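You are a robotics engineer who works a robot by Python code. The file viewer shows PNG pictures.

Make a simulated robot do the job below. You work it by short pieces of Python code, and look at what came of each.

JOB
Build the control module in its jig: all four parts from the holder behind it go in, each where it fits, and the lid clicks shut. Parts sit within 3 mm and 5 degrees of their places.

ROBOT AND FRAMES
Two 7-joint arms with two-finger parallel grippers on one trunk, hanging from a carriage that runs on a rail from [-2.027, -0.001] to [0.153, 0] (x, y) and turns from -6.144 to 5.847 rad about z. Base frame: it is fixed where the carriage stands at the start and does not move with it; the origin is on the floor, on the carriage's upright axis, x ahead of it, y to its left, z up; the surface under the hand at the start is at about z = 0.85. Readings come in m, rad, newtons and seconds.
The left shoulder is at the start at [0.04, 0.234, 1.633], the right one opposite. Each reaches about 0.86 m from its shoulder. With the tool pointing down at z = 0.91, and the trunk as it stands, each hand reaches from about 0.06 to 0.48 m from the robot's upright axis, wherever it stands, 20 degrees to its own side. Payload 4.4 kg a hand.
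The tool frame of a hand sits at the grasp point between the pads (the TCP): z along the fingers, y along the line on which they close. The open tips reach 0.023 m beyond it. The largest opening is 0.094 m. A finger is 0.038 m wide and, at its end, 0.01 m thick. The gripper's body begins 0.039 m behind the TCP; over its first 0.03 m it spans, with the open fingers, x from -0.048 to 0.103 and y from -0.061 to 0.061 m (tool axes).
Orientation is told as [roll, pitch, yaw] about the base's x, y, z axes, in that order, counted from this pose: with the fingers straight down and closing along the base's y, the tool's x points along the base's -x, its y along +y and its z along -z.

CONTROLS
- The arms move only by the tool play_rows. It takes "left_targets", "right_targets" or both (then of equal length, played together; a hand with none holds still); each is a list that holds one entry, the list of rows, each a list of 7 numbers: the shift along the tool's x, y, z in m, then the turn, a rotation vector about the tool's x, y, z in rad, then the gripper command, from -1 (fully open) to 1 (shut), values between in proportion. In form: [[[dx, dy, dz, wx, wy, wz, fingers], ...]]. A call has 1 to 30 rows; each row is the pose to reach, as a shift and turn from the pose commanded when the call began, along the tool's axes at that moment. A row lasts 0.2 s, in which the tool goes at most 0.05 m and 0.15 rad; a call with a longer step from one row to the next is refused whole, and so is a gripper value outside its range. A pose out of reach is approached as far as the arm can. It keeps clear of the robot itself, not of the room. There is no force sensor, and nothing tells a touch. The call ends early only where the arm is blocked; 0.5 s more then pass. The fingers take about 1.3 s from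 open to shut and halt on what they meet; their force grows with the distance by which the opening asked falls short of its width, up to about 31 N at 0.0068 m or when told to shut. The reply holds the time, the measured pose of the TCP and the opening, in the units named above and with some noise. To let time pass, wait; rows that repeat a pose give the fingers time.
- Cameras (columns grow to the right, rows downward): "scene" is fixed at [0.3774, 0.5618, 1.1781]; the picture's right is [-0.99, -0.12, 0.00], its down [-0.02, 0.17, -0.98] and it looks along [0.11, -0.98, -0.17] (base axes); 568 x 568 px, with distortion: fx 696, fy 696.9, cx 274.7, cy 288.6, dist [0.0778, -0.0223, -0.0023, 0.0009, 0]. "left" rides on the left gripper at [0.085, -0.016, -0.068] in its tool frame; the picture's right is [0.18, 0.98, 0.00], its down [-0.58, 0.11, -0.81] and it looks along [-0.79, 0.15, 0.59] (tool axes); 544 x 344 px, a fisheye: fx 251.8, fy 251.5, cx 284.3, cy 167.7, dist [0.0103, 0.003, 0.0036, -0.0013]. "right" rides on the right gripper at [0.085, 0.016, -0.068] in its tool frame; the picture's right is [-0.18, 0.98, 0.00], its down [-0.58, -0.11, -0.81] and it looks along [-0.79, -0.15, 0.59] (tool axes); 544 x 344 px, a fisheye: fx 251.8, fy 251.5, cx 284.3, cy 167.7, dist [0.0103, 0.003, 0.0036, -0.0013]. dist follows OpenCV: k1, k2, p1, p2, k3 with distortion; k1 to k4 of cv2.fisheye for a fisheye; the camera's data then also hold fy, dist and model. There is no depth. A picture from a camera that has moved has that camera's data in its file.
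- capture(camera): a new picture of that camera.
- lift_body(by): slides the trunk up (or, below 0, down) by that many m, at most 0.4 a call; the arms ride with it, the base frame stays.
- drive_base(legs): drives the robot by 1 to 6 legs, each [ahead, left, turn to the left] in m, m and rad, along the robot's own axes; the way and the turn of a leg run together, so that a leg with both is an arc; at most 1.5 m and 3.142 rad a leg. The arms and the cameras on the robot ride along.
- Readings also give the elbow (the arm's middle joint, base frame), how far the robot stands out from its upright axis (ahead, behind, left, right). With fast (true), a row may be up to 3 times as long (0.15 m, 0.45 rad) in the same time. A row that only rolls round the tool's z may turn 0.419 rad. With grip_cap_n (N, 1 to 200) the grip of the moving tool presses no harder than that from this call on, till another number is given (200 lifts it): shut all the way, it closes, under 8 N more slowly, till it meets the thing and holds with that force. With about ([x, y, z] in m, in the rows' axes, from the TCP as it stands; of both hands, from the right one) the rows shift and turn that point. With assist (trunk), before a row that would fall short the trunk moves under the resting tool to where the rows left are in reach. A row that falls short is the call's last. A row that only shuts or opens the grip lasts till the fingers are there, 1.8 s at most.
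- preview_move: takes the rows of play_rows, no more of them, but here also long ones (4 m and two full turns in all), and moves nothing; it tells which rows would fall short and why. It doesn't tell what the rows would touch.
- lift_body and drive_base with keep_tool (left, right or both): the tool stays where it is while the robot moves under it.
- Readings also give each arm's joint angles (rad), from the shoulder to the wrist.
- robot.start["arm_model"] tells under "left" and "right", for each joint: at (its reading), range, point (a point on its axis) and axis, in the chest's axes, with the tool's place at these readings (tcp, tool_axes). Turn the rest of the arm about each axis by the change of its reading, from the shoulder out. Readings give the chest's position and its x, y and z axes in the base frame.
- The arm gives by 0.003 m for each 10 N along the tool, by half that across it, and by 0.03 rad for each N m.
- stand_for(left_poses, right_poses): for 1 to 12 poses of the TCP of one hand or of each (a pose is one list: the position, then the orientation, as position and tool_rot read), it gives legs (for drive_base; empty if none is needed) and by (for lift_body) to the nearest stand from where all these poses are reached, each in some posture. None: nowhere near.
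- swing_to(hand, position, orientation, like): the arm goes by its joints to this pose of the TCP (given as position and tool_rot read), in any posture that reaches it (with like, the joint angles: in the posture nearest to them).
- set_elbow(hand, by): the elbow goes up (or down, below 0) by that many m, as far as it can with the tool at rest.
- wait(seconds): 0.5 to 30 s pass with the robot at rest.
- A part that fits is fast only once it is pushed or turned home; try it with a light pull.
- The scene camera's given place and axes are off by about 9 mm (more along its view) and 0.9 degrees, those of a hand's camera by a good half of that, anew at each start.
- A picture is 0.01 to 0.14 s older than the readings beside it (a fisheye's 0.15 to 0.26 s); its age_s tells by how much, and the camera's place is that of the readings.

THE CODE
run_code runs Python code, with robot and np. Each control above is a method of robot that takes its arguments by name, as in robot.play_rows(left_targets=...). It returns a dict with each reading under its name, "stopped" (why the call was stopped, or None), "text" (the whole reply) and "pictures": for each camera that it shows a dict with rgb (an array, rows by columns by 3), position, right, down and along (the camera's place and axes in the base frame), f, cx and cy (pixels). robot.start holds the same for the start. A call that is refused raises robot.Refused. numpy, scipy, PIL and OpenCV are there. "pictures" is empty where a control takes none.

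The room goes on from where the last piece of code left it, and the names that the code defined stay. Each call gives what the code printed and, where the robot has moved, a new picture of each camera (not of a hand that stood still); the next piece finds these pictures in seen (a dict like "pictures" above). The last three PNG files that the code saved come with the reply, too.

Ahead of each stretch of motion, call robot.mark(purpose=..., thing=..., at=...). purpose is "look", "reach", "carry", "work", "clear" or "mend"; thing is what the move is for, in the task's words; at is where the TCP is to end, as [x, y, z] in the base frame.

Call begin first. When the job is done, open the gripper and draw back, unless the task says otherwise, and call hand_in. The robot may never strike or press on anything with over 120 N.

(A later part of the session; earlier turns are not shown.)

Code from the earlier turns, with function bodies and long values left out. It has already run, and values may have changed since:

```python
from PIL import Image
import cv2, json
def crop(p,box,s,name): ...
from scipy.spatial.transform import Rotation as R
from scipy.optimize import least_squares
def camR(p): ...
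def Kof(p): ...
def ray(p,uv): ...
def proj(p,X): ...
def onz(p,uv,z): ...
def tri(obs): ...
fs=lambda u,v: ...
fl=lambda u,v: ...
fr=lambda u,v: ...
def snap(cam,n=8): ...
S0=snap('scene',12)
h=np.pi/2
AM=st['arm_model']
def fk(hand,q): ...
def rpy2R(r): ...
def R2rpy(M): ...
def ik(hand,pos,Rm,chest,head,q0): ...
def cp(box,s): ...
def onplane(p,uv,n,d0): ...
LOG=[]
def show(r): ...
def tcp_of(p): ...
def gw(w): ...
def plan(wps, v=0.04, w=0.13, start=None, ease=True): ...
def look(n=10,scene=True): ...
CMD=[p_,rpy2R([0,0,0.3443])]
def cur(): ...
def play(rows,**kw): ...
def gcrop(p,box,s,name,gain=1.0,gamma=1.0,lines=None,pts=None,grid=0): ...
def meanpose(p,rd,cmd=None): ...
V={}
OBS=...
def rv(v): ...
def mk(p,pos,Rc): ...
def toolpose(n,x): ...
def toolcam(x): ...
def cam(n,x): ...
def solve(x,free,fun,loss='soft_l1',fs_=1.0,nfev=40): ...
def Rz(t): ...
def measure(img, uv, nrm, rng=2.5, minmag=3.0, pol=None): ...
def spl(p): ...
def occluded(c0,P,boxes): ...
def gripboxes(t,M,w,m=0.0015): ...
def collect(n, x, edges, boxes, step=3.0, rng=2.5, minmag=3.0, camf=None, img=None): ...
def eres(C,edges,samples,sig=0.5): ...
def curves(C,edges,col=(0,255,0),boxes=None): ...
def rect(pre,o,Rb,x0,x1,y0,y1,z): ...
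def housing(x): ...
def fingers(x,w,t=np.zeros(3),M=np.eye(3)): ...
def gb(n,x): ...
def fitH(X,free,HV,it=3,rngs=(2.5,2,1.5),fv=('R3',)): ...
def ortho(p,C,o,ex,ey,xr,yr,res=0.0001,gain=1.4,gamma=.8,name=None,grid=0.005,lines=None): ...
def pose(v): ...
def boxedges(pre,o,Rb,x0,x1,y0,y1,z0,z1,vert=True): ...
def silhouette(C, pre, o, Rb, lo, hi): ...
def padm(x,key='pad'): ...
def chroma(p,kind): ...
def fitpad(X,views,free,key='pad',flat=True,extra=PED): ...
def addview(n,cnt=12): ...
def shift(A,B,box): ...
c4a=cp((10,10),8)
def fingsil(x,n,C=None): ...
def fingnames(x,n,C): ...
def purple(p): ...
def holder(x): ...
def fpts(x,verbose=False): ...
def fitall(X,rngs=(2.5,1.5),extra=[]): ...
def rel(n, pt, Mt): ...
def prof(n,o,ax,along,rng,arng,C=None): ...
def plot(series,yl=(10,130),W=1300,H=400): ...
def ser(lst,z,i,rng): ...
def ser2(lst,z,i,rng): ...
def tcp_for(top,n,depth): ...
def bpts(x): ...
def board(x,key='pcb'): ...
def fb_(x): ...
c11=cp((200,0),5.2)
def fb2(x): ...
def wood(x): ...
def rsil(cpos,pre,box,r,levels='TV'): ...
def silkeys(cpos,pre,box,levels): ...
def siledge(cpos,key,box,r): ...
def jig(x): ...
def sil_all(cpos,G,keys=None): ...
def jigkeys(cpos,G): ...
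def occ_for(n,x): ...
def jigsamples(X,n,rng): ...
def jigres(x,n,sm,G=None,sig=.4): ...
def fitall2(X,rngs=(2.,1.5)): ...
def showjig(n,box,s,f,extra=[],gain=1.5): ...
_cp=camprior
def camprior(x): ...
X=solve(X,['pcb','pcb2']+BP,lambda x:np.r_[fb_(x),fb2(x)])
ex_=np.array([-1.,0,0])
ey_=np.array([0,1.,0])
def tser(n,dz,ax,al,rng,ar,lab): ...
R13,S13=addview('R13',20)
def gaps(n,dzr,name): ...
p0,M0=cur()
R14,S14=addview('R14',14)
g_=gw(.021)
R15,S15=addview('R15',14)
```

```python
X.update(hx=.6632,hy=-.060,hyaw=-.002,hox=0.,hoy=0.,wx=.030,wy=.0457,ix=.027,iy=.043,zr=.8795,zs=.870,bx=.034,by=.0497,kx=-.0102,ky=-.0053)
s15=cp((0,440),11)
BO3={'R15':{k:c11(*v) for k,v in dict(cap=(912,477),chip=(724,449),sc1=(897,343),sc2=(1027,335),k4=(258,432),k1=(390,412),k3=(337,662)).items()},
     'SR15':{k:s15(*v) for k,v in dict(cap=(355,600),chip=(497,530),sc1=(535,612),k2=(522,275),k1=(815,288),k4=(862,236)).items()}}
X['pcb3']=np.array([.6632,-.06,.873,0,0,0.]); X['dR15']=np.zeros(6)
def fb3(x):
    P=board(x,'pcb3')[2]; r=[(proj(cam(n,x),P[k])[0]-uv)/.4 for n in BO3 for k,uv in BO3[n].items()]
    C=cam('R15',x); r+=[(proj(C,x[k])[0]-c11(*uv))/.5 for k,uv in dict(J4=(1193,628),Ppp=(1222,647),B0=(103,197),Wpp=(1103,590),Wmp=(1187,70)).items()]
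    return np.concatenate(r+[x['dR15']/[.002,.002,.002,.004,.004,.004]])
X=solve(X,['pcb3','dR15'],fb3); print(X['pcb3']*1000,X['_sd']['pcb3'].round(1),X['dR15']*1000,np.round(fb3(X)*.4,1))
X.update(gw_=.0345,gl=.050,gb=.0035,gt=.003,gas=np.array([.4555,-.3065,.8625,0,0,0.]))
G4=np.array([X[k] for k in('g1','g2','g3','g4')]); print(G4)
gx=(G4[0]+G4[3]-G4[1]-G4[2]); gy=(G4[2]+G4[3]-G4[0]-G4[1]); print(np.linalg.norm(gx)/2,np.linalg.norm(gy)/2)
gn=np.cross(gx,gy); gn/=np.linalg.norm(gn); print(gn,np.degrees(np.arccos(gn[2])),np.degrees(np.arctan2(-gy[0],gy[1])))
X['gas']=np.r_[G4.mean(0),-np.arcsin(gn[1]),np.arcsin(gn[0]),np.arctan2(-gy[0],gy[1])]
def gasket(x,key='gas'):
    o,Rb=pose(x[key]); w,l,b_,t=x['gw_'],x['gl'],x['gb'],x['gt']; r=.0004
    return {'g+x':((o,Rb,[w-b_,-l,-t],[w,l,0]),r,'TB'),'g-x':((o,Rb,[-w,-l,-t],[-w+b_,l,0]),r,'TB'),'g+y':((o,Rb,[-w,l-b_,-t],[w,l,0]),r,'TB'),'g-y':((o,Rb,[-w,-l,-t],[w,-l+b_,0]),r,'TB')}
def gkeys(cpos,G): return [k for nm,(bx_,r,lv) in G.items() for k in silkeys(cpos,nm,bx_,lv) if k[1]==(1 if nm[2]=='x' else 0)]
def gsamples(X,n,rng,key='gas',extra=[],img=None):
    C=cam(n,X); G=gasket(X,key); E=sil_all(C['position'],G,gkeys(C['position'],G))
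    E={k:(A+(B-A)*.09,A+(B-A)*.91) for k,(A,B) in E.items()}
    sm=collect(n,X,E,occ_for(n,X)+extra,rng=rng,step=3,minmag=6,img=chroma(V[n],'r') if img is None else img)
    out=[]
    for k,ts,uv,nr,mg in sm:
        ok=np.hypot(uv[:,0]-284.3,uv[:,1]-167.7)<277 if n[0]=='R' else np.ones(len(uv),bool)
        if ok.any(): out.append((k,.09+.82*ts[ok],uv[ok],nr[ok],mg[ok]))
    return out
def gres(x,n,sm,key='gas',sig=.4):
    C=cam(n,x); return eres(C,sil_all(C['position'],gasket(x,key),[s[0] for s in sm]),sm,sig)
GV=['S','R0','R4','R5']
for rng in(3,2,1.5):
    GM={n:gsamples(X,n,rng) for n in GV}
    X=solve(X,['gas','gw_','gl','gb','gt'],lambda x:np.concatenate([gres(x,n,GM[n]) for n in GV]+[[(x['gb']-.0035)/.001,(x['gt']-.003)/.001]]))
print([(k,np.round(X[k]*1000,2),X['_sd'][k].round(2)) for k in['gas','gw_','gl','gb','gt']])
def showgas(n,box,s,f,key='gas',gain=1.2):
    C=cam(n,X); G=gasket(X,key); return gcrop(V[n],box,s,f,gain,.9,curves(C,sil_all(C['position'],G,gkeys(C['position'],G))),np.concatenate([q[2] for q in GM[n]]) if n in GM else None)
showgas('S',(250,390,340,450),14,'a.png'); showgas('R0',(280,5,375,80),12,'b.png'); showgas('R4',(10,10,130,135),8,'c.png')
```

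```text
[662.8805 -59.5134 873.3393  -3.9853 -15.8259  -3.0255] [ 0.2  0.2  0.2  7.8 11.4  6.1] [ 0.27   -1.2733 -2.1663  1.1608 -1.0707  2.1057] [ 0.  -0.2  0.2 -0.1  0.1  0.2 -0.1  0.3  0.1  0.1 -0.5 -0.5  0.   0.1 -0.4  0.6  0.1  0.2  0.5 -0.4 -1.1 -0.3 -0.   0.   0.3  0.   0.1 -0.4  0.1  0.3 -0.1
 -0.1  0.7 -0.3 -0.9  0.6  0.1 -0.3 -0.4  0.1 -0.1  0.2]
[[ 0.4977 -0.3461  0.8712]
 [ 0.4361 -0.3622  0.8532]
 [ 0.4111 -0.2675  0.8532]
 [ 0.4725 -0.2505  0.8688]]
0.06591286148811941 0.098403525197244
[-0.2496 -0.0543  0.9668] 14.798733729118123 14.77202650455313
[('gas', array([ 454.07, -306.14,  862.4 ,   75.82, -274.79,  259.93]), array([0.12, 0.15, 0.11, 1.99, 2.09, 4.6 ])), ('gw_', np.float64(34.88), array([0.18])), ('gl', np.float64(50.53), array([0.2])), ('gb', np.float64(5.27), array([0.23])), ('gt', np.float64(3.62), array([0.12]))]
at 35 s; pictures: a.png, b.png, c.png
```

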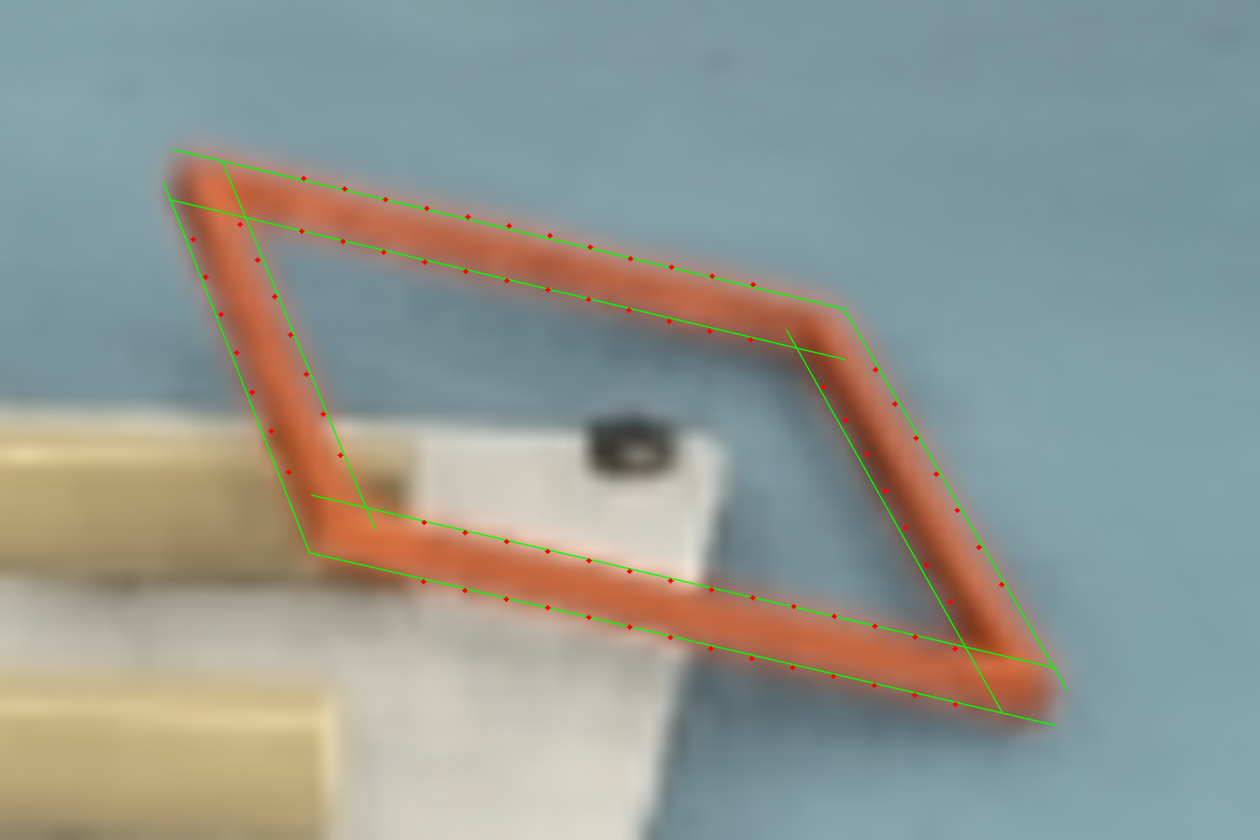

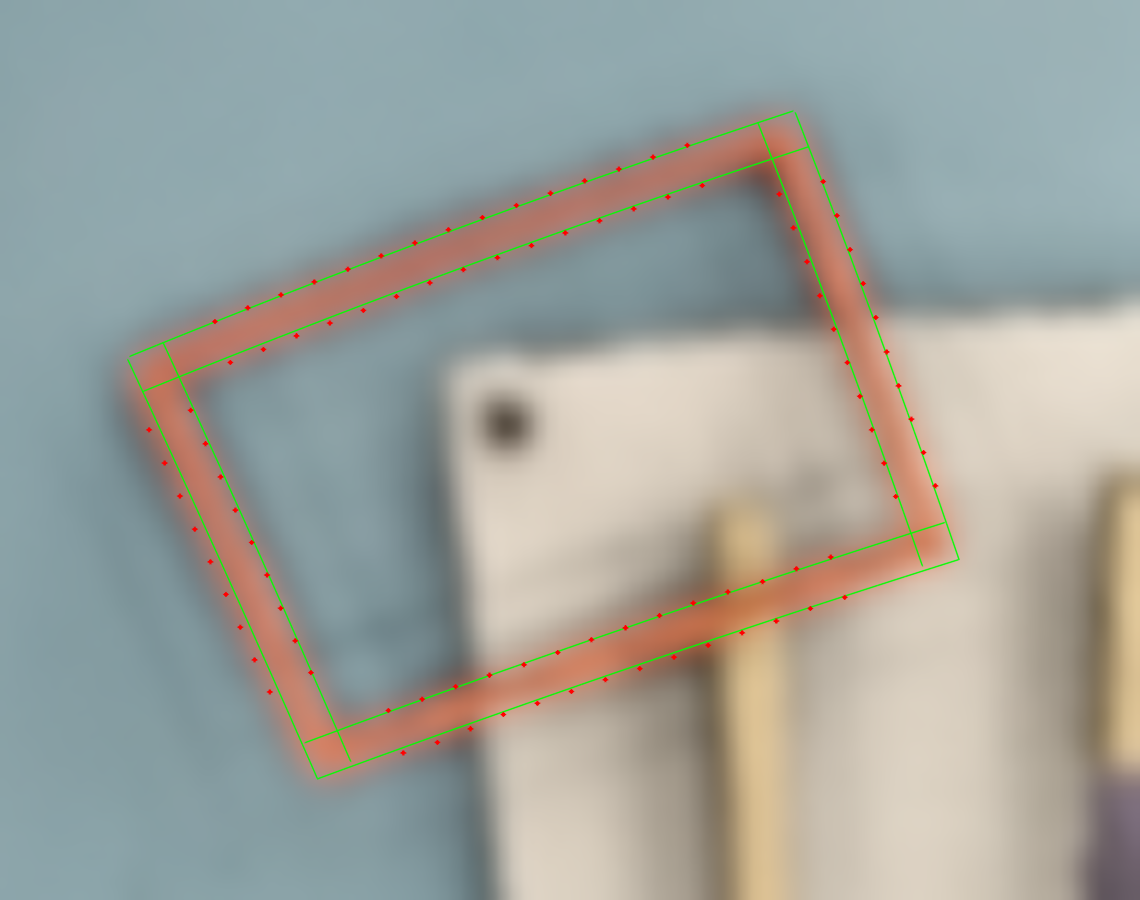

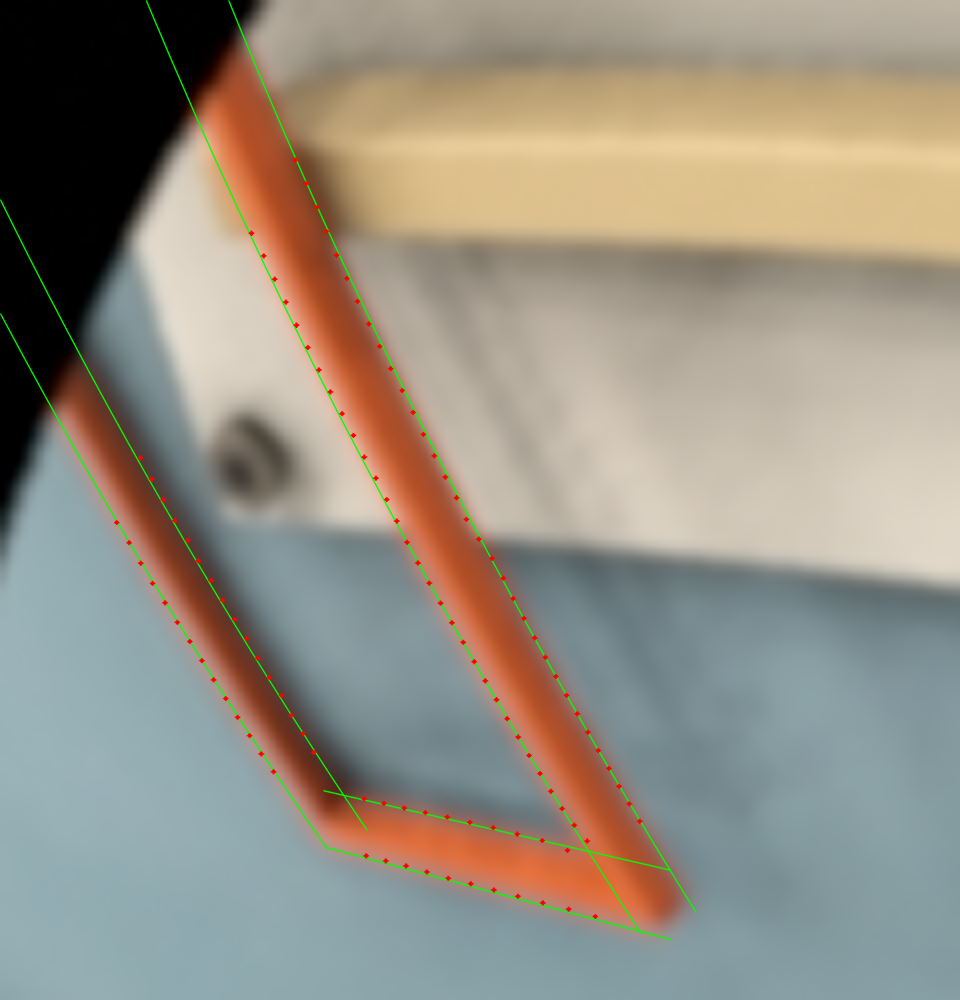

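```python
og,Rg=pose(X['gas']); gyaw=np.arctan2(-Rg[0,1],Rg[1,1]); U=np.array([np.cos(gyaw),np.sin(gyaw),0]); Vv=np.array([-U[1],U[0],0]); print(og,gyaw)
def frameN(n,yaw):
    n=np.array(n,float)/np.linalg.norm(n); ax=np.cross([0,0,1],n); return rv(ax/max(np.linalg.norm(ax),1e-9)*np.arccos(n[2]))@rpy2R([0,0,yaw])
ng=np.array([0,0,1.])-.066*U-.012*Vv
Mg=frameN(ng,gyaw+h); pre=og-.0125*U-.0095*Vv; pre[2]=.912
robot.mark(purpose='reach',thing='gasket',at=[float(pre[0]),float(pre[1]),0.879])
r=robot.lift_body(by=0.07); show(r); CMD[0]=CMD[0]+[0,0,.07]; print(r['chest position'])
p0,M0=cur()
rows=plan([(pre+[.03,.03,.035],frameN(ng,gyaw+h-.2),-1.),(pre,Mg,-1.,.025)],w=.14); print(len(rows))
print(robot.preview_move(right_targets=[rows])['text'])
q=np.array(r['right_joint angles']); ch=np.array(r['chest position'])
for row in rows[1::2]+rows[-1:]:
    q,e,el=ik('right',p0+M0@row[:3],M0@rv(row[3:6]),ch,.3445,q); print(el,q.round(2))
```

```text
[ 0.4541 -0.3061  0.8624] 0.26030715980519653
stopped None | t 36.3 | pos [0.6706, -0.0906, 0.9859] rot [-0.001, 0.002, -0.004] w 0.0209 | elbow [0.4053, -0.2692, 1.2201] q [0.23, 0.314, -0.387, 1.325, 0.377, -1.44, 0.627]
[0.1505, -0.0005, 1.563]
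15
every row is in reach
[ 0.3894 -0.3052  1.2213] [ 0.15  0.4  -0.43  1.43  0.42 -1.42  0.47]
[ 0.3706 -0.3521  1.2318] [ 0.06  0.51 -0.48  1.53  0.47 -1.35  0.27]
[ 0.3558 -0.3959  1.2501] [-0.02  0.63 -0.54  1.61  0.51 -1.26  0.07]
[ 0.3456 -0.4347  1.2741] [-0.1   0.74 -0.61  1.67  0.53 -1.14 -0.12]
[ 0.3397 -0.4672  1.3012] [-0.17  0.85 -0.68  1.71  0.53 -1.01 -0.31]
[ 0.3374 -0.4924  1.3282] [-0.22  0.95 -0.76  1.73  0.51 -0.87 -0.49]
[ 0.3323 -0.4965  1.3317] [-0.25  0.96 -0.83  1.64  0.46 -0.73 -0.64]
[ 0.3308 -0.4962  1.3309] [-0.25  0.96 -0.85  1.62  0.45 -0.7  -0.68]
at 36 s; pictures: scene, right, left
```

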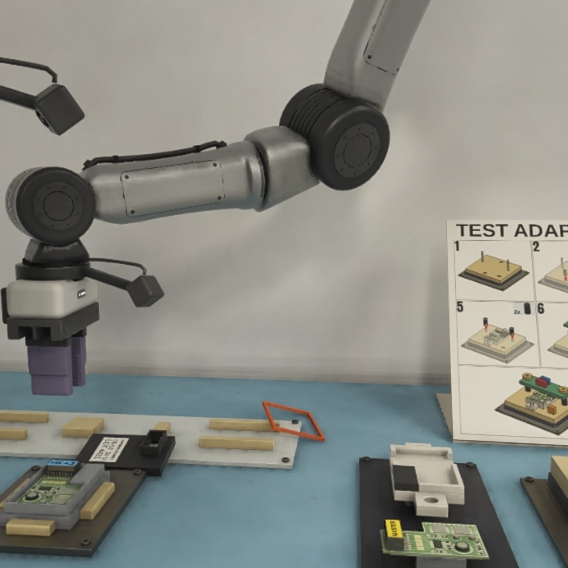

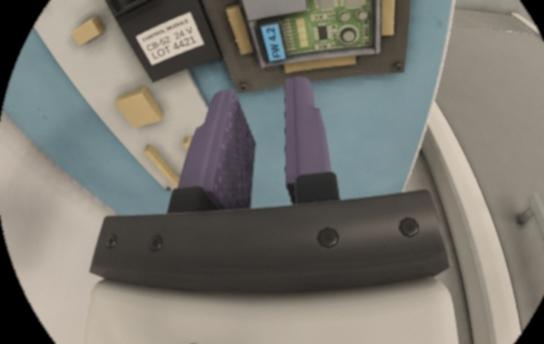

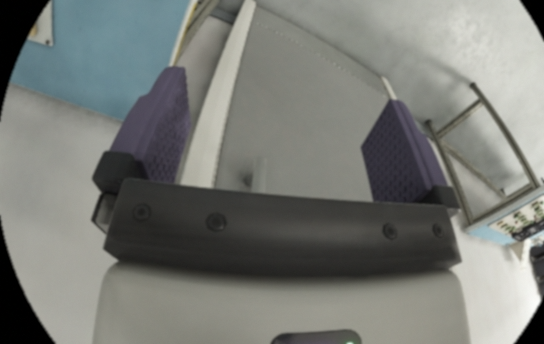

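```python
S16=snap('scene',8)
CS=cam('S',X); print('table back',onz(CS,[(2,372.5),(430,385)],.852), onz(cam('R2',X),[(55,5),(100,130)],.852))
def hp(im):
    g=im.astype(np.float32).mean(2); return cv2.GaussianBlur(g,(0,0),3)-cv2.GaussianBlur(g,(0,0),14)
def wallimg(n,p,y,xr=(.25,.95),zr=(.87,1.15),res=.002):
    xs=np.arange(*xr,res); zs=np.arange(zr[1],zr[0],-res); gx,gz=np.meshgrid(xs,zs); uv=proj(cam(n,X),np.c_[gx.ravel(),np.full(gx.size,y),gz.ravel()]).astype(np.float32)
    return cv2.remap(p['f32'],uv[:,0].reshape(gx.shape),uv[:,1].reshape(gx.shape),cv2.INTER_LINEAR)
gcrop(S0,(0,300,450,400),3,'a.png',1.3,1.6)
ims=[gcrop(V[n],(0,0,544,344),1.25,None,1.1,1.5) for n in('R0','R2','R4','R9')]
Image.fromarray(np.vstack([np.hstack(ims[:2]),np.hstack(ims[2:])])).save('b.png')
```

```text
table back [[ 0.9514 -0.5017  0.852 ]
 [ 0.2576 -0.5093  0.852 ]] [[ 0.5769 -0.5152  0.852 ]
 [ 0.8121 -0.521   0.852 ]]
at 36 s; pictures: a.png, b.png
```

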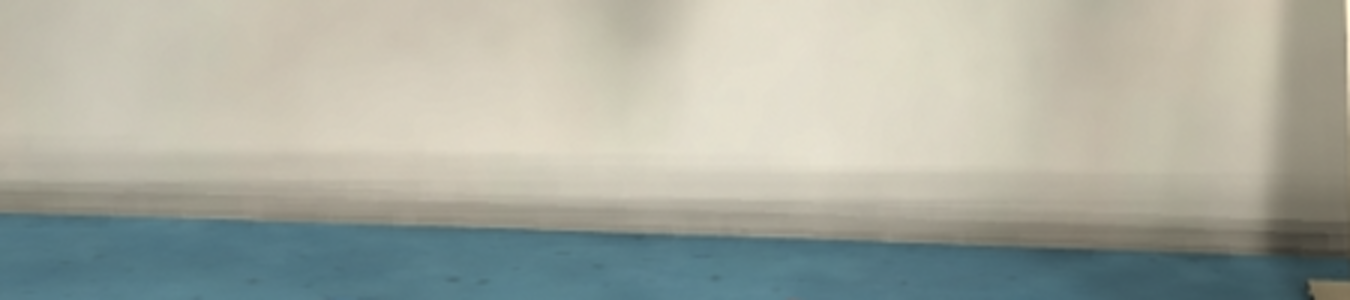

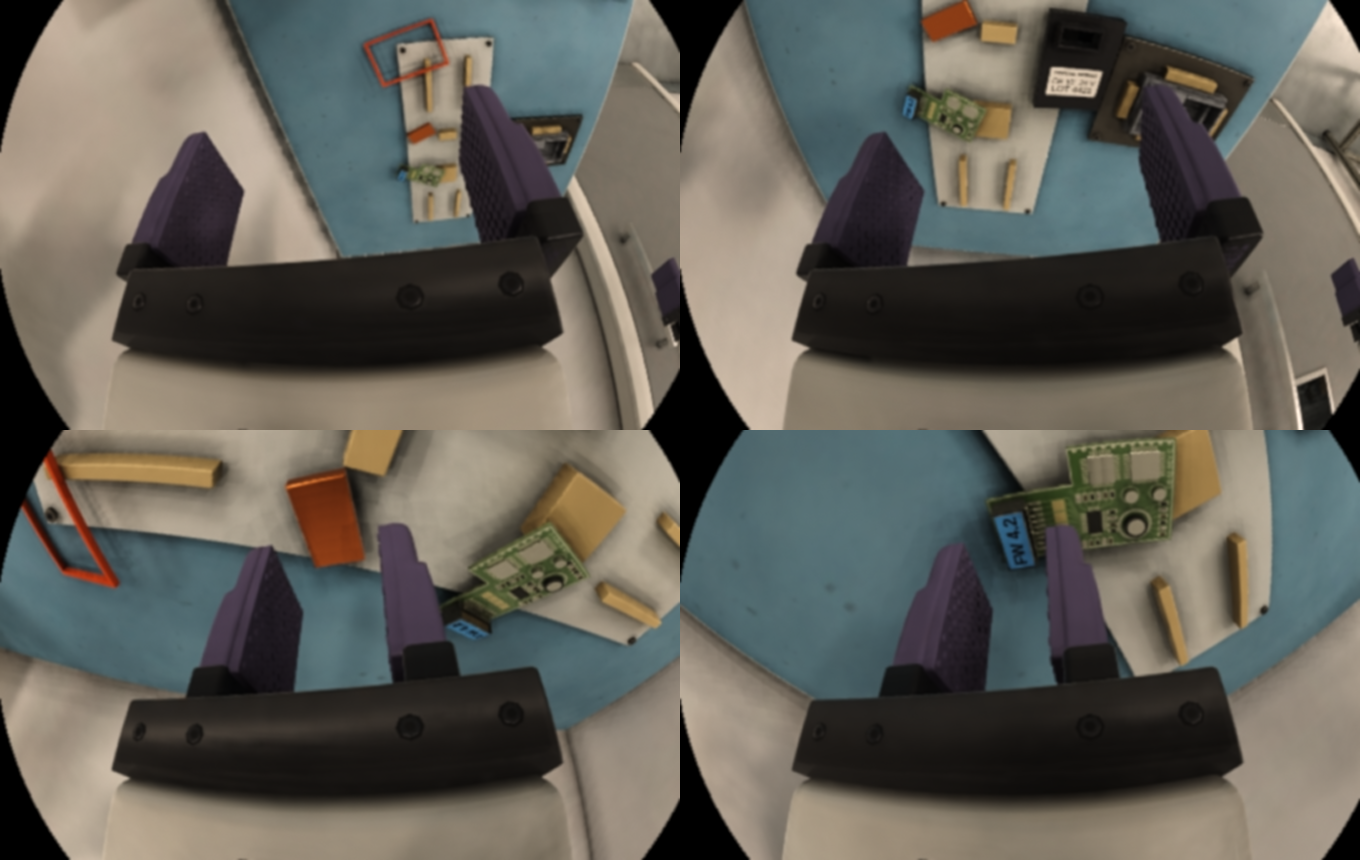

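```python
C_=Rz(.3445); q0=np.array(LOG[-1]['right_joint angles']); rg=np.array(AM['right']['range'])
def ik_el(pos,Rm,ey,q0):
    def f(q):
        p,M,pts=fk('right',q); el=C_@pts[3]+ch
        return np.r_[(C_@p+ch-pos)*100,R.from_matrix(C_@M@Rm.T).as_rotvec()*20,(el[1]-ey)*10,(q-q0)*.01]
    return least_squares(f,q0,bounds=(rg[:,0]+.01,rg[:,1]-.01)).x
cardP=np.array([[x_,-.287-.16*s,.85+.265*s] for x_ in np.arange(-.1,.256,.01) for s in np.linspace(0,1,20)])
def clear(q):
    p,M,pts=fk('right',q); W=pts@C_.T+ch; seg=np.vstack([W[1]+t*(W[3]-W[1]) for t in np.linspace(0,1,12)]+[W[3]+t*(W[5]-W[3]) for t in np.linspace(0,1,12)])
    return C_@p+ch,W[3],np.min(np.linalg.norm(seg[:,None]-cardP[None],axis=2))
pre[2]=.915
qt=ik_el(pre,Mg,-.40,np.array([-.25,.6,-.4,1.6,.4,-1.,-1.])); print(qt.round(3))
for t in np.linspace(0,1,9): print(*[np.round(v,3) for v in clear(q0+t*(qt-q0))])
q2=ik('right',pre-[.005,0,.04],Mg,ch,.3445,qt)[0]; print(clear(q2))
q=q2
for t in np.linspace(0,1,5)[1:]:
    q=ik('right',(pre+[0,0,.02])*(1-t)+t*np.array([.663,-.07,.915]),rpy2R([0,0,h+gyaw*(1-t)]),ch,.3445,q)[0]; print(*[np.round(v,3) for v in clear(q)],q.round(2))
```

```text
[-0.557  0.405  0.039  1.628  0.422 -1.015 -1.506]
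[ 0.672 -0.092  0.986] [ 0.406 -0.269  1.219] 0.259
[ 0.643 -0.115  0.964] [ 0.376 -0.285  1.212] 0.227
[ 0.615 -0.14   0.946] [ 0.346 -0.302  1.208] 0.197
[ 0.586 -0.167  0.932] [ 0.315 -0.319  1.207] 0.171
[ 0.556 -0.195  0.921] [ 0.285 -0.336  1.21 ] 0.15
[ 0.528 -0.225  0.914] [ 0.255 -0.353  1.217] 0.139
[ 0.499 -0.256  0.91 ] [ 0.226 -0.369  1.226] 0.13
[ 0.471 -0.287  0.911] [ 0.198 -0.385  1.239] 0.119
[ 0.444 -0.319  0.915] [ 0.171 -0.4    1.255] 0.107
(array([ 0.4394, -0.3185,  0.875 ]), array([ 0.1828, -0.3842,  1.2422]), np.float64(0.10239512223068369))
[ 0.499 -0.256  0.93 ] [ 0.217 -0.358  1.222] 0.137 [-0.37  0.34 -0.02  1.63  0.33 -1.25 -1.39]
[ 0.554 -0.194  0.925] [ 0.268 -0.305  1.2  ] 0.166 [-0.18  0.25 -0.07  1.5   0.25 -1.31 -1.31]
[ 0.608 -0.132  0.92 ] [ 0.324 -0.249  1.194] 0.223 [ 0.02  0.16 -0.11  1.31  0.17 -1.32 -1.23]
[ 0.663 -0.07   0.915] [ 0.388 -0.19   1.208] 0.302 [ 0.24  0.07 -0.13  1.02  0.11 -1.26 -1.15]
at 36 s; pictures: none, as the robot has not moved
```

```python
up=pre.copy(); up[2]=.955
qt=ik_el(up,Mg,-.418,np.array([-.25,.6,-.4,1.6,.4,-1.,-1.])); print(qt.round(3))
for t in (.25,.5,.75,1): print(*[np.round(v,3) for v in clear(q0+t*(qt-q0))])
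r=robot.swing_to(hand='right',position=[float(v) for v in up],orientation=[float(v) for v in R2rpy(Mg)],like=[float(v) for v in qt]); show(r)
CMD[0]=up.copy(); CMD[1]=Mg.copy()
el=np.array(r['right_elbow']); print(clear(np.array(r['right_joint angles'])))
if r['stopped'] is None and el[1]>-.45 and np.linalg.norm(np.array(r['right_position'])-up)<.005:
    pre[2]=.910
    r=play(plan([(pre,Mg,-1.,.009)]))
    print(clear(np.array(r['right_joint angles'])))
    R17,S17=addview('R17',16)
    GM={}
    showgas('R17',(130,0,420,215),4.6,'a.png'); showgas('SR17',(240,370,360,460),10,'b.png')
    print('card',shift(S0,S17,(485,222,566,440)))
```

```text
[-0.619  0.443  0.064  1.78   0.437 -1.102 -1.453]
[ 0.611 -0.143  0.953] [ 0.342 -0.307  1.208] 0.191
[ 0.552 -0.2    0.937] [ 0.277 -0.346  1.214] 0.144
[ 0.496 -0.26   0.938] [ 0.216 -0.383  1.235] 0.128
[ 0.444 -0.319  0.955] [ 0.162 -0.418  1.27 ] 0.117
stopped None | t 39.3 | pos [0.4445, -0.3198, 0.954] rot [-0.069, -0.012, 1.829] w 0.0209 | elbow [0.1663, -0.4277, 1.278] q [-0.621, 0.485, 0.03, 1.782, 0.45, -1.08, -1.407]
(array([ 0.446 , -0.3191,  0.9561]), array([ 0.1693, -0.4292,  1.2758]), np.float64(0.11758211754214512))
stopped None | t 40.8 | pos [0.4438, -0.319, 0.9089] rot [-0.067, -0.014, 1.831] w 0.0938 | elbow [0.1842, -0.4098, 1.2574] q [-0.55, 0.459, -0.024, 1.607, 0.44, -0.977, -1.443]
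cmd [ 0.4444 -0.3185  0.91  ] [-0.0659 -0.012   1.8315] | read-cmd mm [-0.6 -0.5 -1.1] cam-cmd mm [nan nan nan] chest [0.1501, 0.0007, 1.5634]
(array([ 0.4446, -0.3201,  0.9102]), array([ 0.1829, -0.4135,  1.2602]), np.float64(0.10398233173578303))
tcp [ 0.4459 -0.3186  0.9103] [-0.0668 -0.0117  1.8324]
R17 mean-cmd mm [ 0.4 -0.3 -0.4] rot mrad [ 1.1 -0.7  0.2]
card (0.9999, array([-0., -0.], dtype=float32))
at 41 s; pictures: scene, right, a.png, b.png
```

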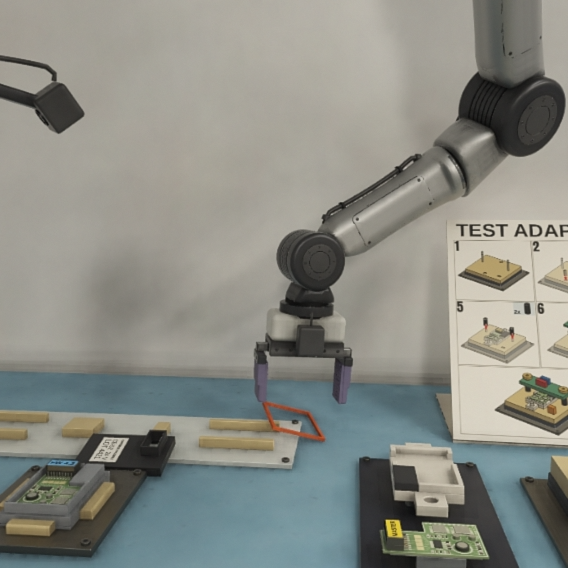

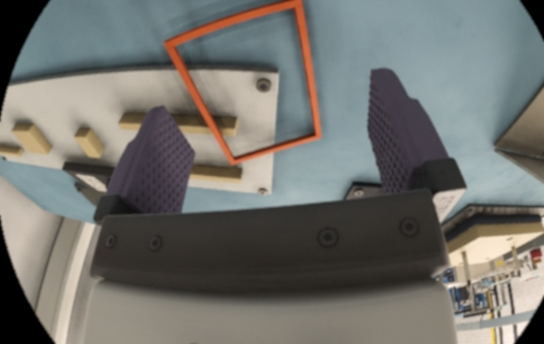

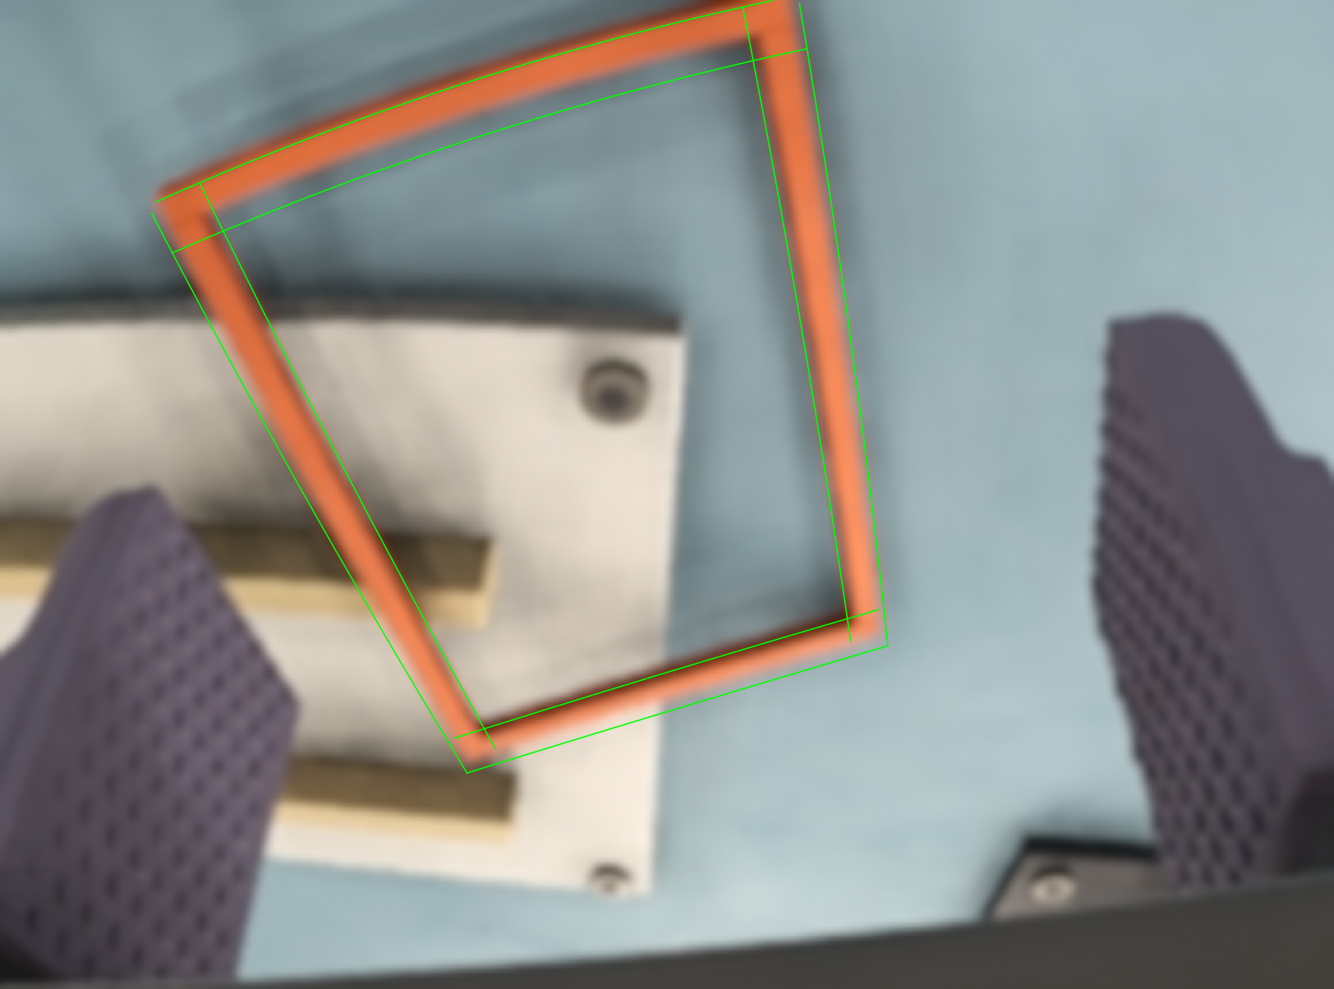

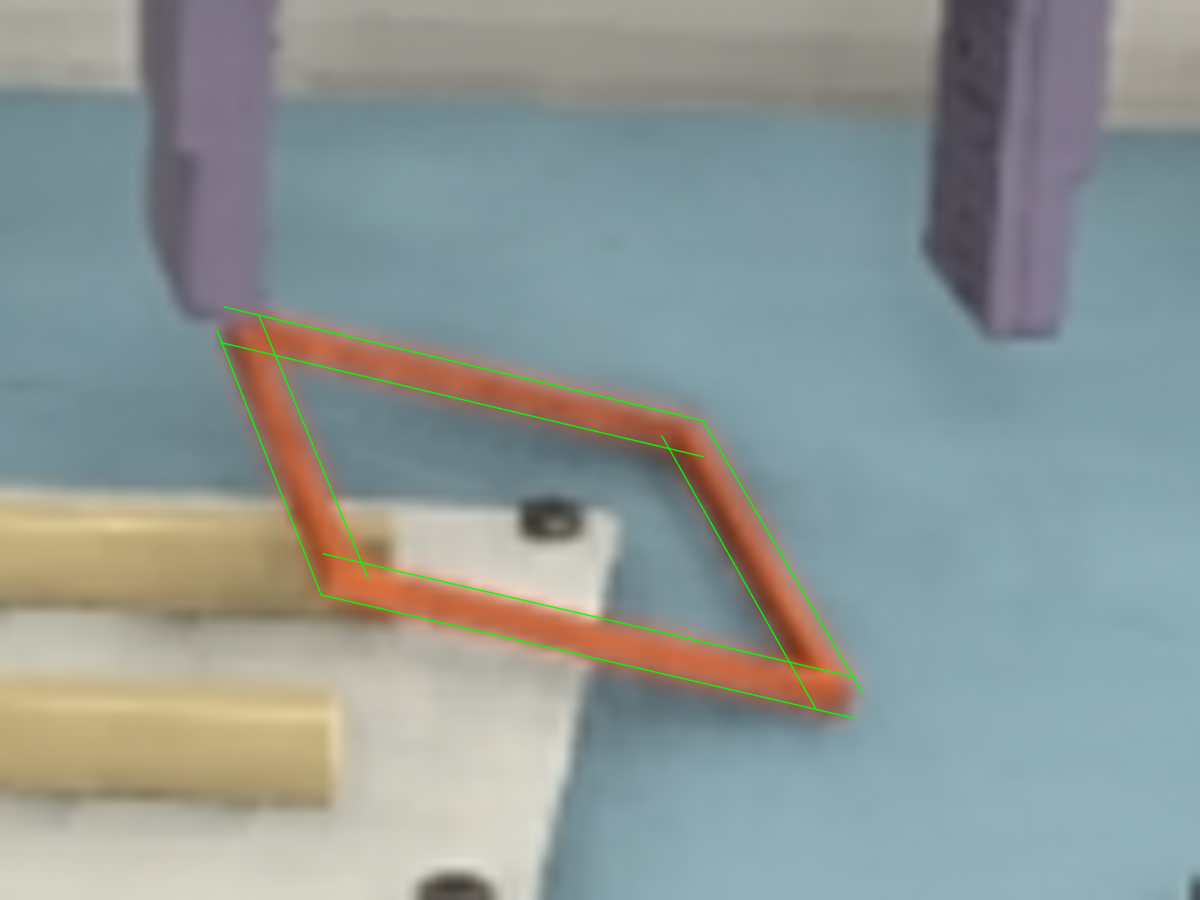

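```python
c17=cp((130,0),4.6); s17=cp((240,370),10)
X.update(zt=.852,zh=.8568,rail=np.array([.470,-.281,-.275,.867]),hc_=np.array([.4445,-.3185,-.180]),r2=np.array([-.2245,-.2185]))
for n in('S','R0','R4','R5','R17'): X['dil'+n]=0.
def gres(x,n,sm,key='gas',sig=.4):
    C=cam(n,x); G=gasket(x,key); dl=x.get('dil'+n,0.)
    if dl: G={k:((b_[0],b_[1],np.array(b_[2])-dl,np.array(b_[3])+dl),r+dl,lv) for k,(b_,r,lv) in G.items()}
    return eres(C,sil_all(C['position'],G,[s[0] for s in sm]),sm,sig)
def locpts(x):
    rl=x['rail']; hq=x['hc_']
    L_=[('R17',x['H2'],c17(613,400)),('R17',x['H1'],c17(609,886)),('R17',[hq[0],hq[1],x['zh']],c17(686,336)),('R17',[hq[0],hq[1],x['zt']],c17(684,318)),('R17',[hq[0],hq[2],x['zh']],c17(652,893)),
     ('R17',[rl[0],rl[1],rl[3]],c17(492,592)),('R17',[rl[0],rl[2],rl[3]],c17(487,628)),('R17',[rl[0],rl[1],x['zh']],c17(497,538)),('R17',[rl[0],x['r2'][0],rl[3]],c17(516,823)),('R17',[rl[0],x['r2'][0],x['zh']],c17(519,773)),
     ('S',[hq[0],hq[1],x['zh']],s17(620,517)),('S',[rl[0],rl[1],rl[3]],s17(392,515)),('S',[rl[0],x['r2'][1],x['zh']],s17(336,805)),('S',[rl[0],x['r2'][0],rl[3]],s17(343,688)),
     ('S',[hq[0],hq[2],x['zh']],cp((150,395),8)(1137,562)),('S',[hq[0],hq[2],x['zt']],cp((150,395),8)(1136,592)),('R4',[hq[0],hq[1],x['zh']],c4a(222,520))]
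    L_+=[(n,x[k],uv) for k in('H1','H2') for n,uv in OBS[k]]
    return np.concatenate([(proj(cam(n,x),P)[0]-uv)/.5 for n,P,uv in L_])
GV=['S','R0','R4','R5','R17']; X.update(gb=.0035,gt=.003,gw_=.034,gl=.0497,dilS=.0004,dilR0=.001,dilR4=.0003,dilR5=.0003)
for rng in(3,2,1.5):
    GM={n:gsamples(X,n,rng+1) for n in GV}; CS=cam('S',X); Ef,Bf=fingnames(X,'R17',CS); sf=collect('SR17',X,Ef,Bf,step=2.5,rng=rng,camf=CS)
    X=solve(X,['gas','gw_','gl','gb','gt','dR17','dR4','dR5','dR0','zt','zh','rail','hc_','r2','H1','H2','dilS','dilR0','dilR4','dilR5'],lambda x:np.concatenate([gres(x,n,GM[n]) for n in GV]+[locpts(x),eres(CS,fingsil(x,'R17')[0],sf,.4),_cp(x),[(x['gb']-.0035)/.001,(x['gt']-.003)/.001]]),nfev=10)
for k in['gas','gw_','gl','gb','gt','dR17','dR4','zt','zh','rail','hc_','r2','H2','dilS','dilR0','dilR4']: print(k,np.round(X[k]*1000,2),X['_sd'][k].round(2))
print(np.round(locpts(X)*.5,1))
og,Rg=pose(X['gas']); print('bottom corners',[(og+Rg@[s*X['gw_'],t*X['gl'],-X['gt']]).round(4) for s in(-1,1) for t in(-1,1)])
showgas('R17',(130,0,340,200),6,'a.png')
Ef,Bf=fingnames(X,'R17',CS); gcrop(S17,(240,370,360,460),10,'b.png',1.2,.9,curves(CS,Ef,boxes=Bf),np.concatenate([s[2] for s in sf]))
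C=cam('R17',X); out=[]
for lab,ax,al,rng,ar in(('-x',0,1,(-.042,-.022),(-.03,-.005)),('+x',0,1,(.022,.042),(-.04,-.025))):
    s,v=prof('R17',og,Rg[:,ax],Rg[:,al],rng,ar); out.append(plot([(s,v@[.3,.59,.11],'luma'+lab),(s,v[:,0]-v[:,1]+50,'r-g')],(0,200),H=300))
s,v=prof('R17',og,Rg[:,1],Rg[:,0],(-.058,-.038),(-.02,.02)); out.append(plot([(s,v@[.3,.59,.11],'luma -y'),(s,v[:,0]-v[:,1]+50,'r-g')],(0,200),H=300))
Image.fromarray(np.vstack(out)).save('c.png'); print('camera in gasket frame',Rg.T@(C['position']-og))
```

```text
gas [ 454.04 -306.27  861.74   75.74 -274.59  258.38] [0.14 0.76 0.34 2.09 2.64 2.78]
gw_ 34.22 [0.1]
gl 50.24 [0.13]
gb 3.99 [0.13]
gt 2.58 [0.31]
dR17 [-0.67  1.21 -0.    1.94 -1.63 -1.78] [0.17 0.81 0.31 3.3  2.9  2.31]
dR4 [-0.02  0.24 -0.85  2.4  -1.42  1.08] [0.67 0.79 0.76 3.67 2.87 3.3 ]
zt 849.98 [0.64]
zh 854.52 [0.44]
rail [ 468.33 -282.73 -275.51  865.97] [0.26 0.92 1.05 0.59]
hc_ [ 443.17 -319.37 -179.84] [0.25 0.8  1.24]
r2 [-222.82 -218.29] [1.15 1.84]
H2 [ 451.38 -311.03  857.14] [0.28 0.76 0.45]
dilS 0.55 [0.14]
dilR0 1.09 [0.12]
dilR4 0.71 [0.13]
[ 0.1 -0.3  0.1 -0.1 -0.3  0.4  0.7 -0.  -0.2  0.4 -2.   0.3 -0.1  0.   0.1 -0.4 -0.8  0.1  0.6 -0.4 -0.2 -0.2  0.7  0.6  0.4  0.1  0.2  1.1  0.2 -0.2  0.3
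 -0.1  0.6  0.2  0.   0.   0.1  0.4 -0.2 -0.3 -0.   0.3  0.3 -0.1 -0.9 -0.1]
bottom corners [array([ 0.4358, -0.363 ,  0.8495]), array([ 0.4101, -0.2659,  0.8498]), array([ 0.4994, -0.3463,  0.8687]), array([ 0.4736, -0.2491,  0.869 ])]
camera in gasket frame [-0.0059 -0.0858  0.1185]
at 41 s; pictures: a.png, b.png, c.png
```

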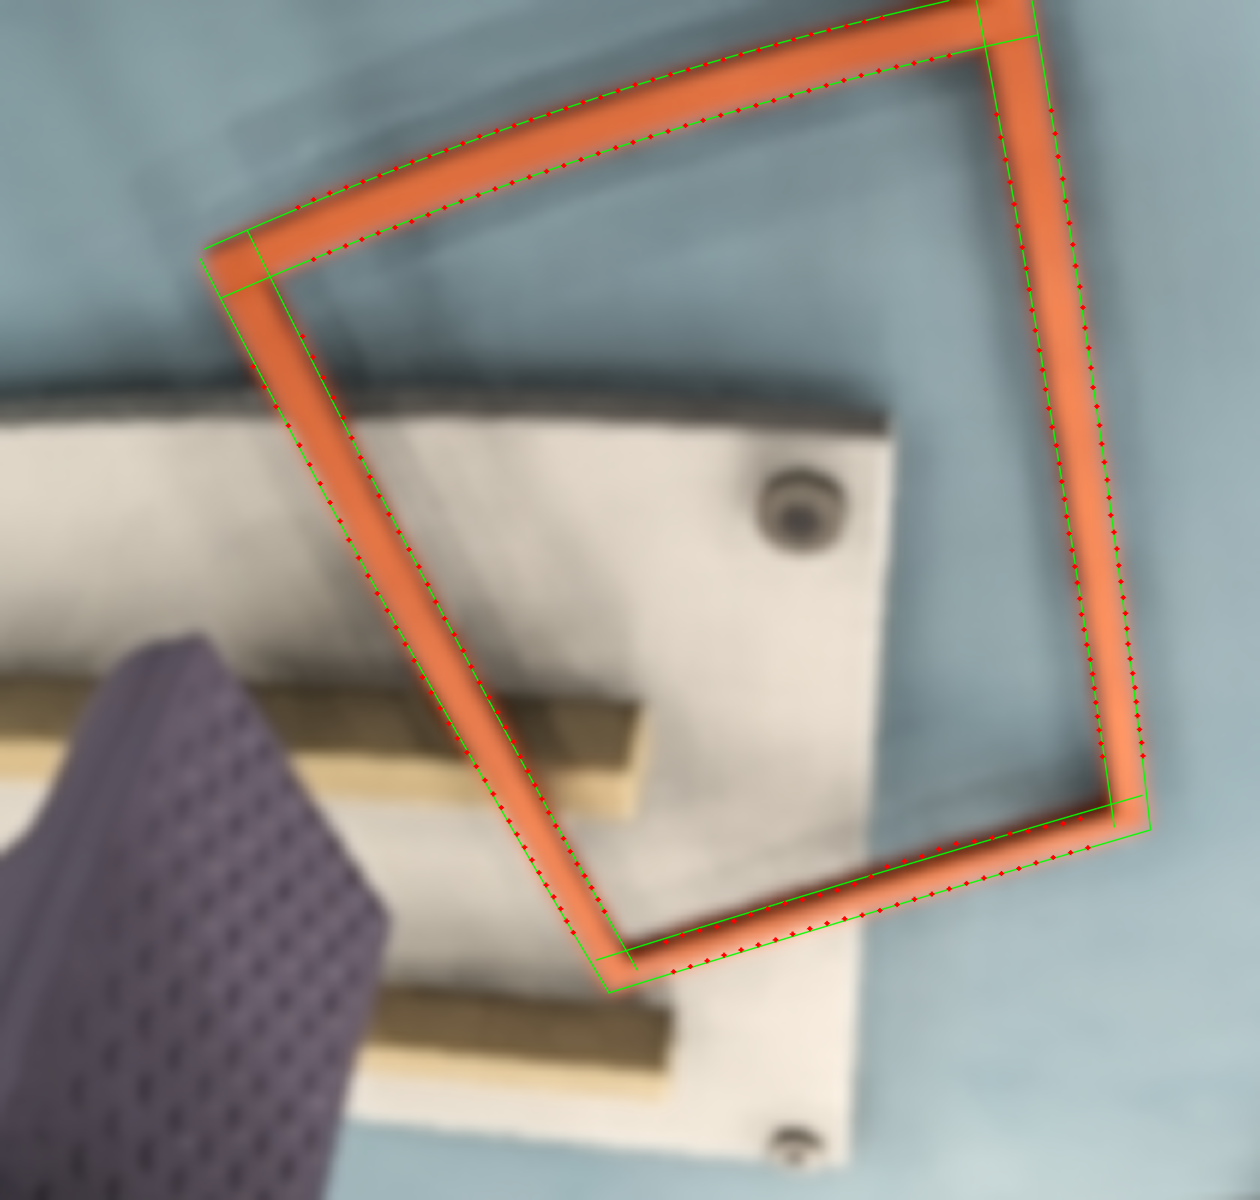

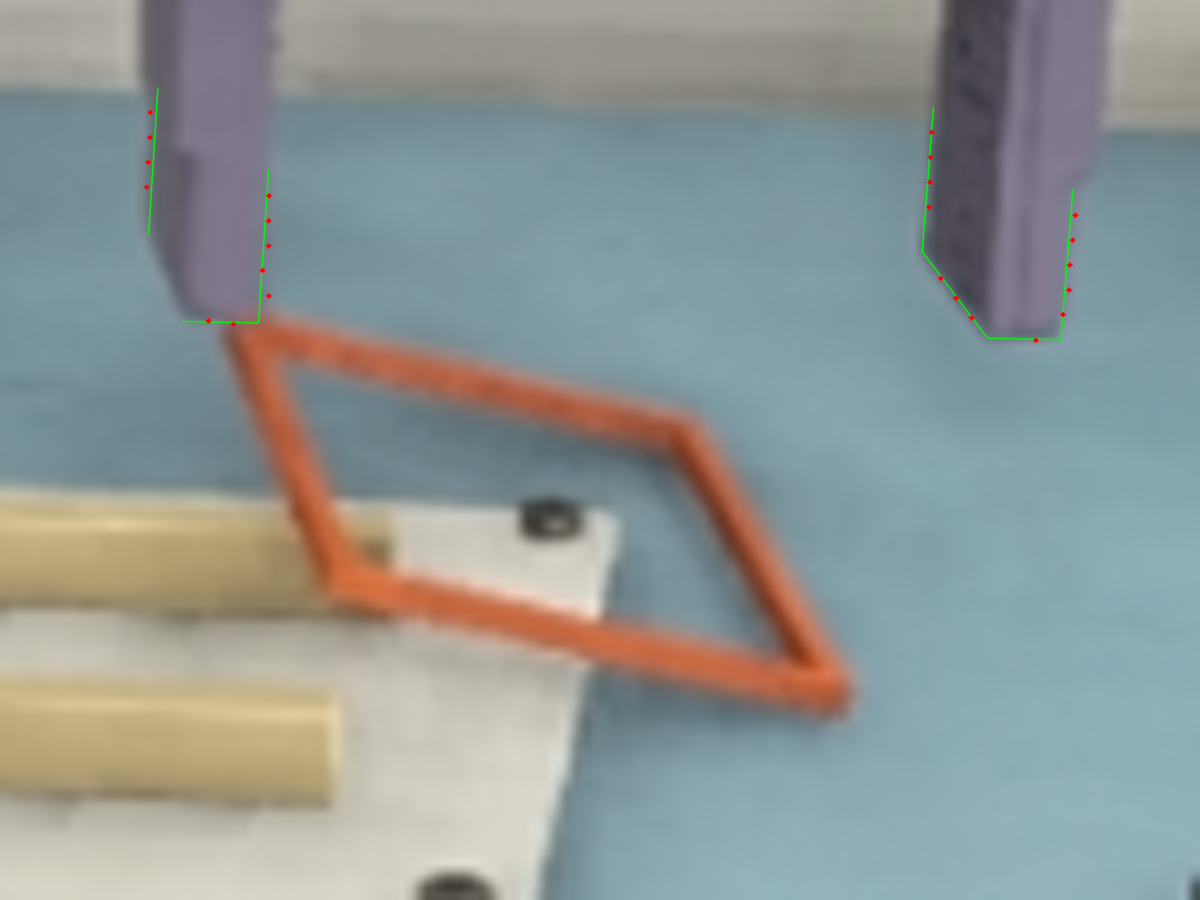

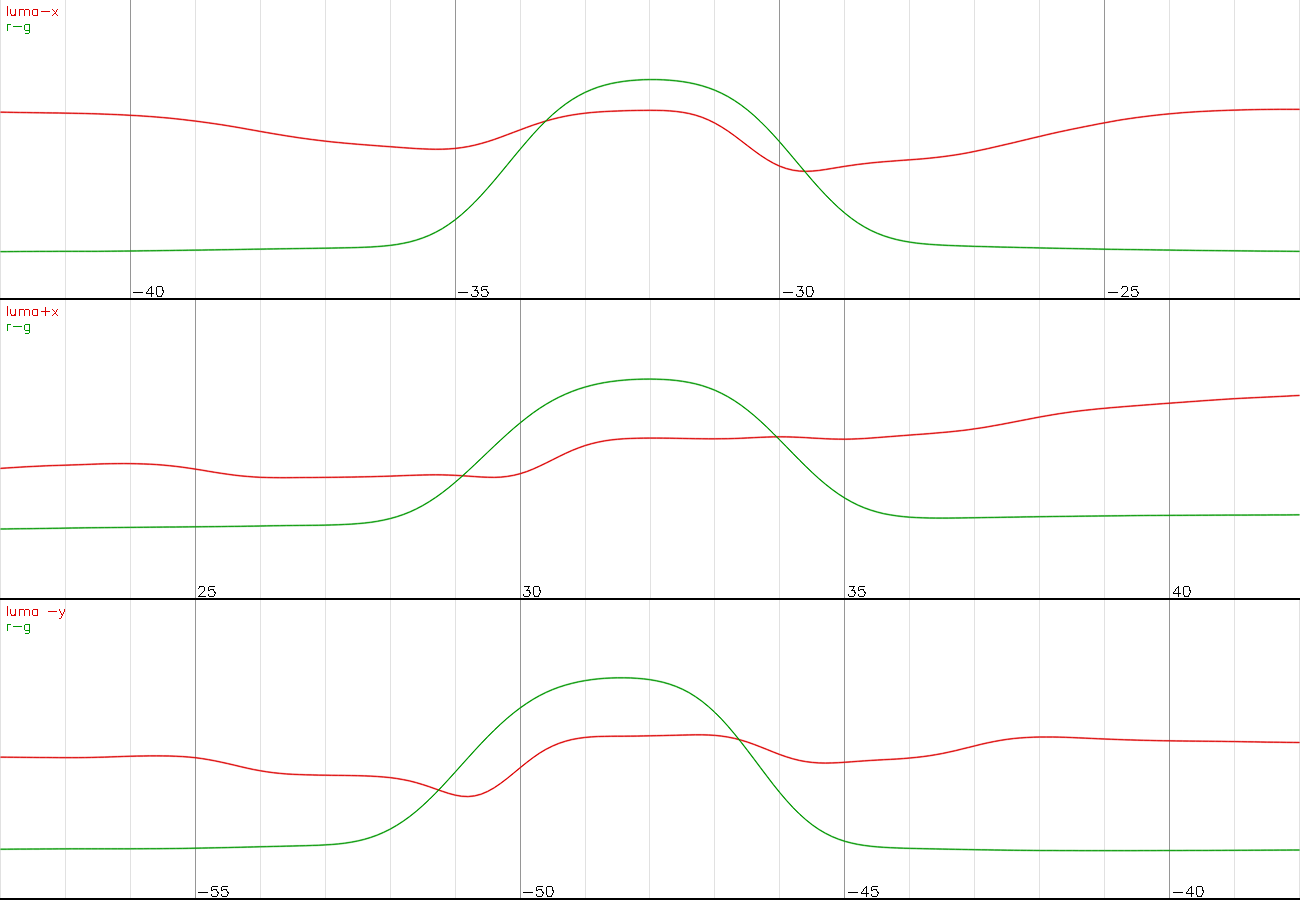

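```python
gyaw=np.arctan2(-Rg[0,1],Rg[1,1]); U=np.array([np.cos(gyaw),np.sin(gyaw),0]); Vv=np.array([-U[1],U[0],0]); og0=og.copy()
ng=np.array([0,0,1.])-.064*U-.0115*Vv; ng/=np.linalg.norm(ng); Mg=frameN(ng,gyaw+h)
def tipc(u,v,z): 
    p=og0+u*U+v*Vv; p[2]=z; return p+ng*.023
A_=tipc(-.0112,-.010,.8565); B_=tipc(-.0218,-.010,.8560)
pA,Mc=rel('R17',A_,Mg); pB,_=rel('R17',B_,Mg)
robot.mark(purpose='work',thing='gasket: slide it off the rail so that it lies flat',at=[float(v) for v in B_])
rows=plan([(pA+[0,0,.006],Mc,-1.,.009),(pA,Mc,-1.,.006),(pB,Mc,gw(.074),.0022)],ease=False); print(len(rows))
rows+=[rows[-1]]
r=play(rows,grip_cap_n=12)
R18,S18=addview('R18',16); X['dR18']=X['dR17'].copy()
gcrop(R18,(110,0,420,215),4.3,'a.png',1.2,.9); gcrop(S18,(250,380,370,470),10,'b.png',1.2,.9)
print(clear(np.array(r['right_joint angles'])))
```

```text
9
stopped None | t 42.9 | pos [0.435, -0.3216, 0.8793] rot [-0.057, -0.011, 1.829] w 0.0742 | elbow [0.1872, -0.398, 1.2513] q [-0.515, 0.431, -0.045, 1.487, 0.44, -0.902, -1.485]
cmd [ 0.4344 -0.3231  0.8793] [-0.0608 -0.0092  1.8315] | read-cmd mm [ 0.6  1.5 -0. ] cam-cmd mm [nan nan nan] chest [0.1489, 0.0012, 1.5624]
tcp [ 0.4359 -0.3207  0.8814] [-0.0591 -0.0128  1.8311]
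R18 mean-cmd mm [1.  1.9 1. ] rot mrad [ 1.9  3.4 -1.5]
(array([ 0.4354, -0.3225,  0.8796]), array([ 0.1873, -0.4012,  1.251 ]), np.float64(0.09725969666266535))
at 43 s; pictures: scene, right, a.png, b.png
```

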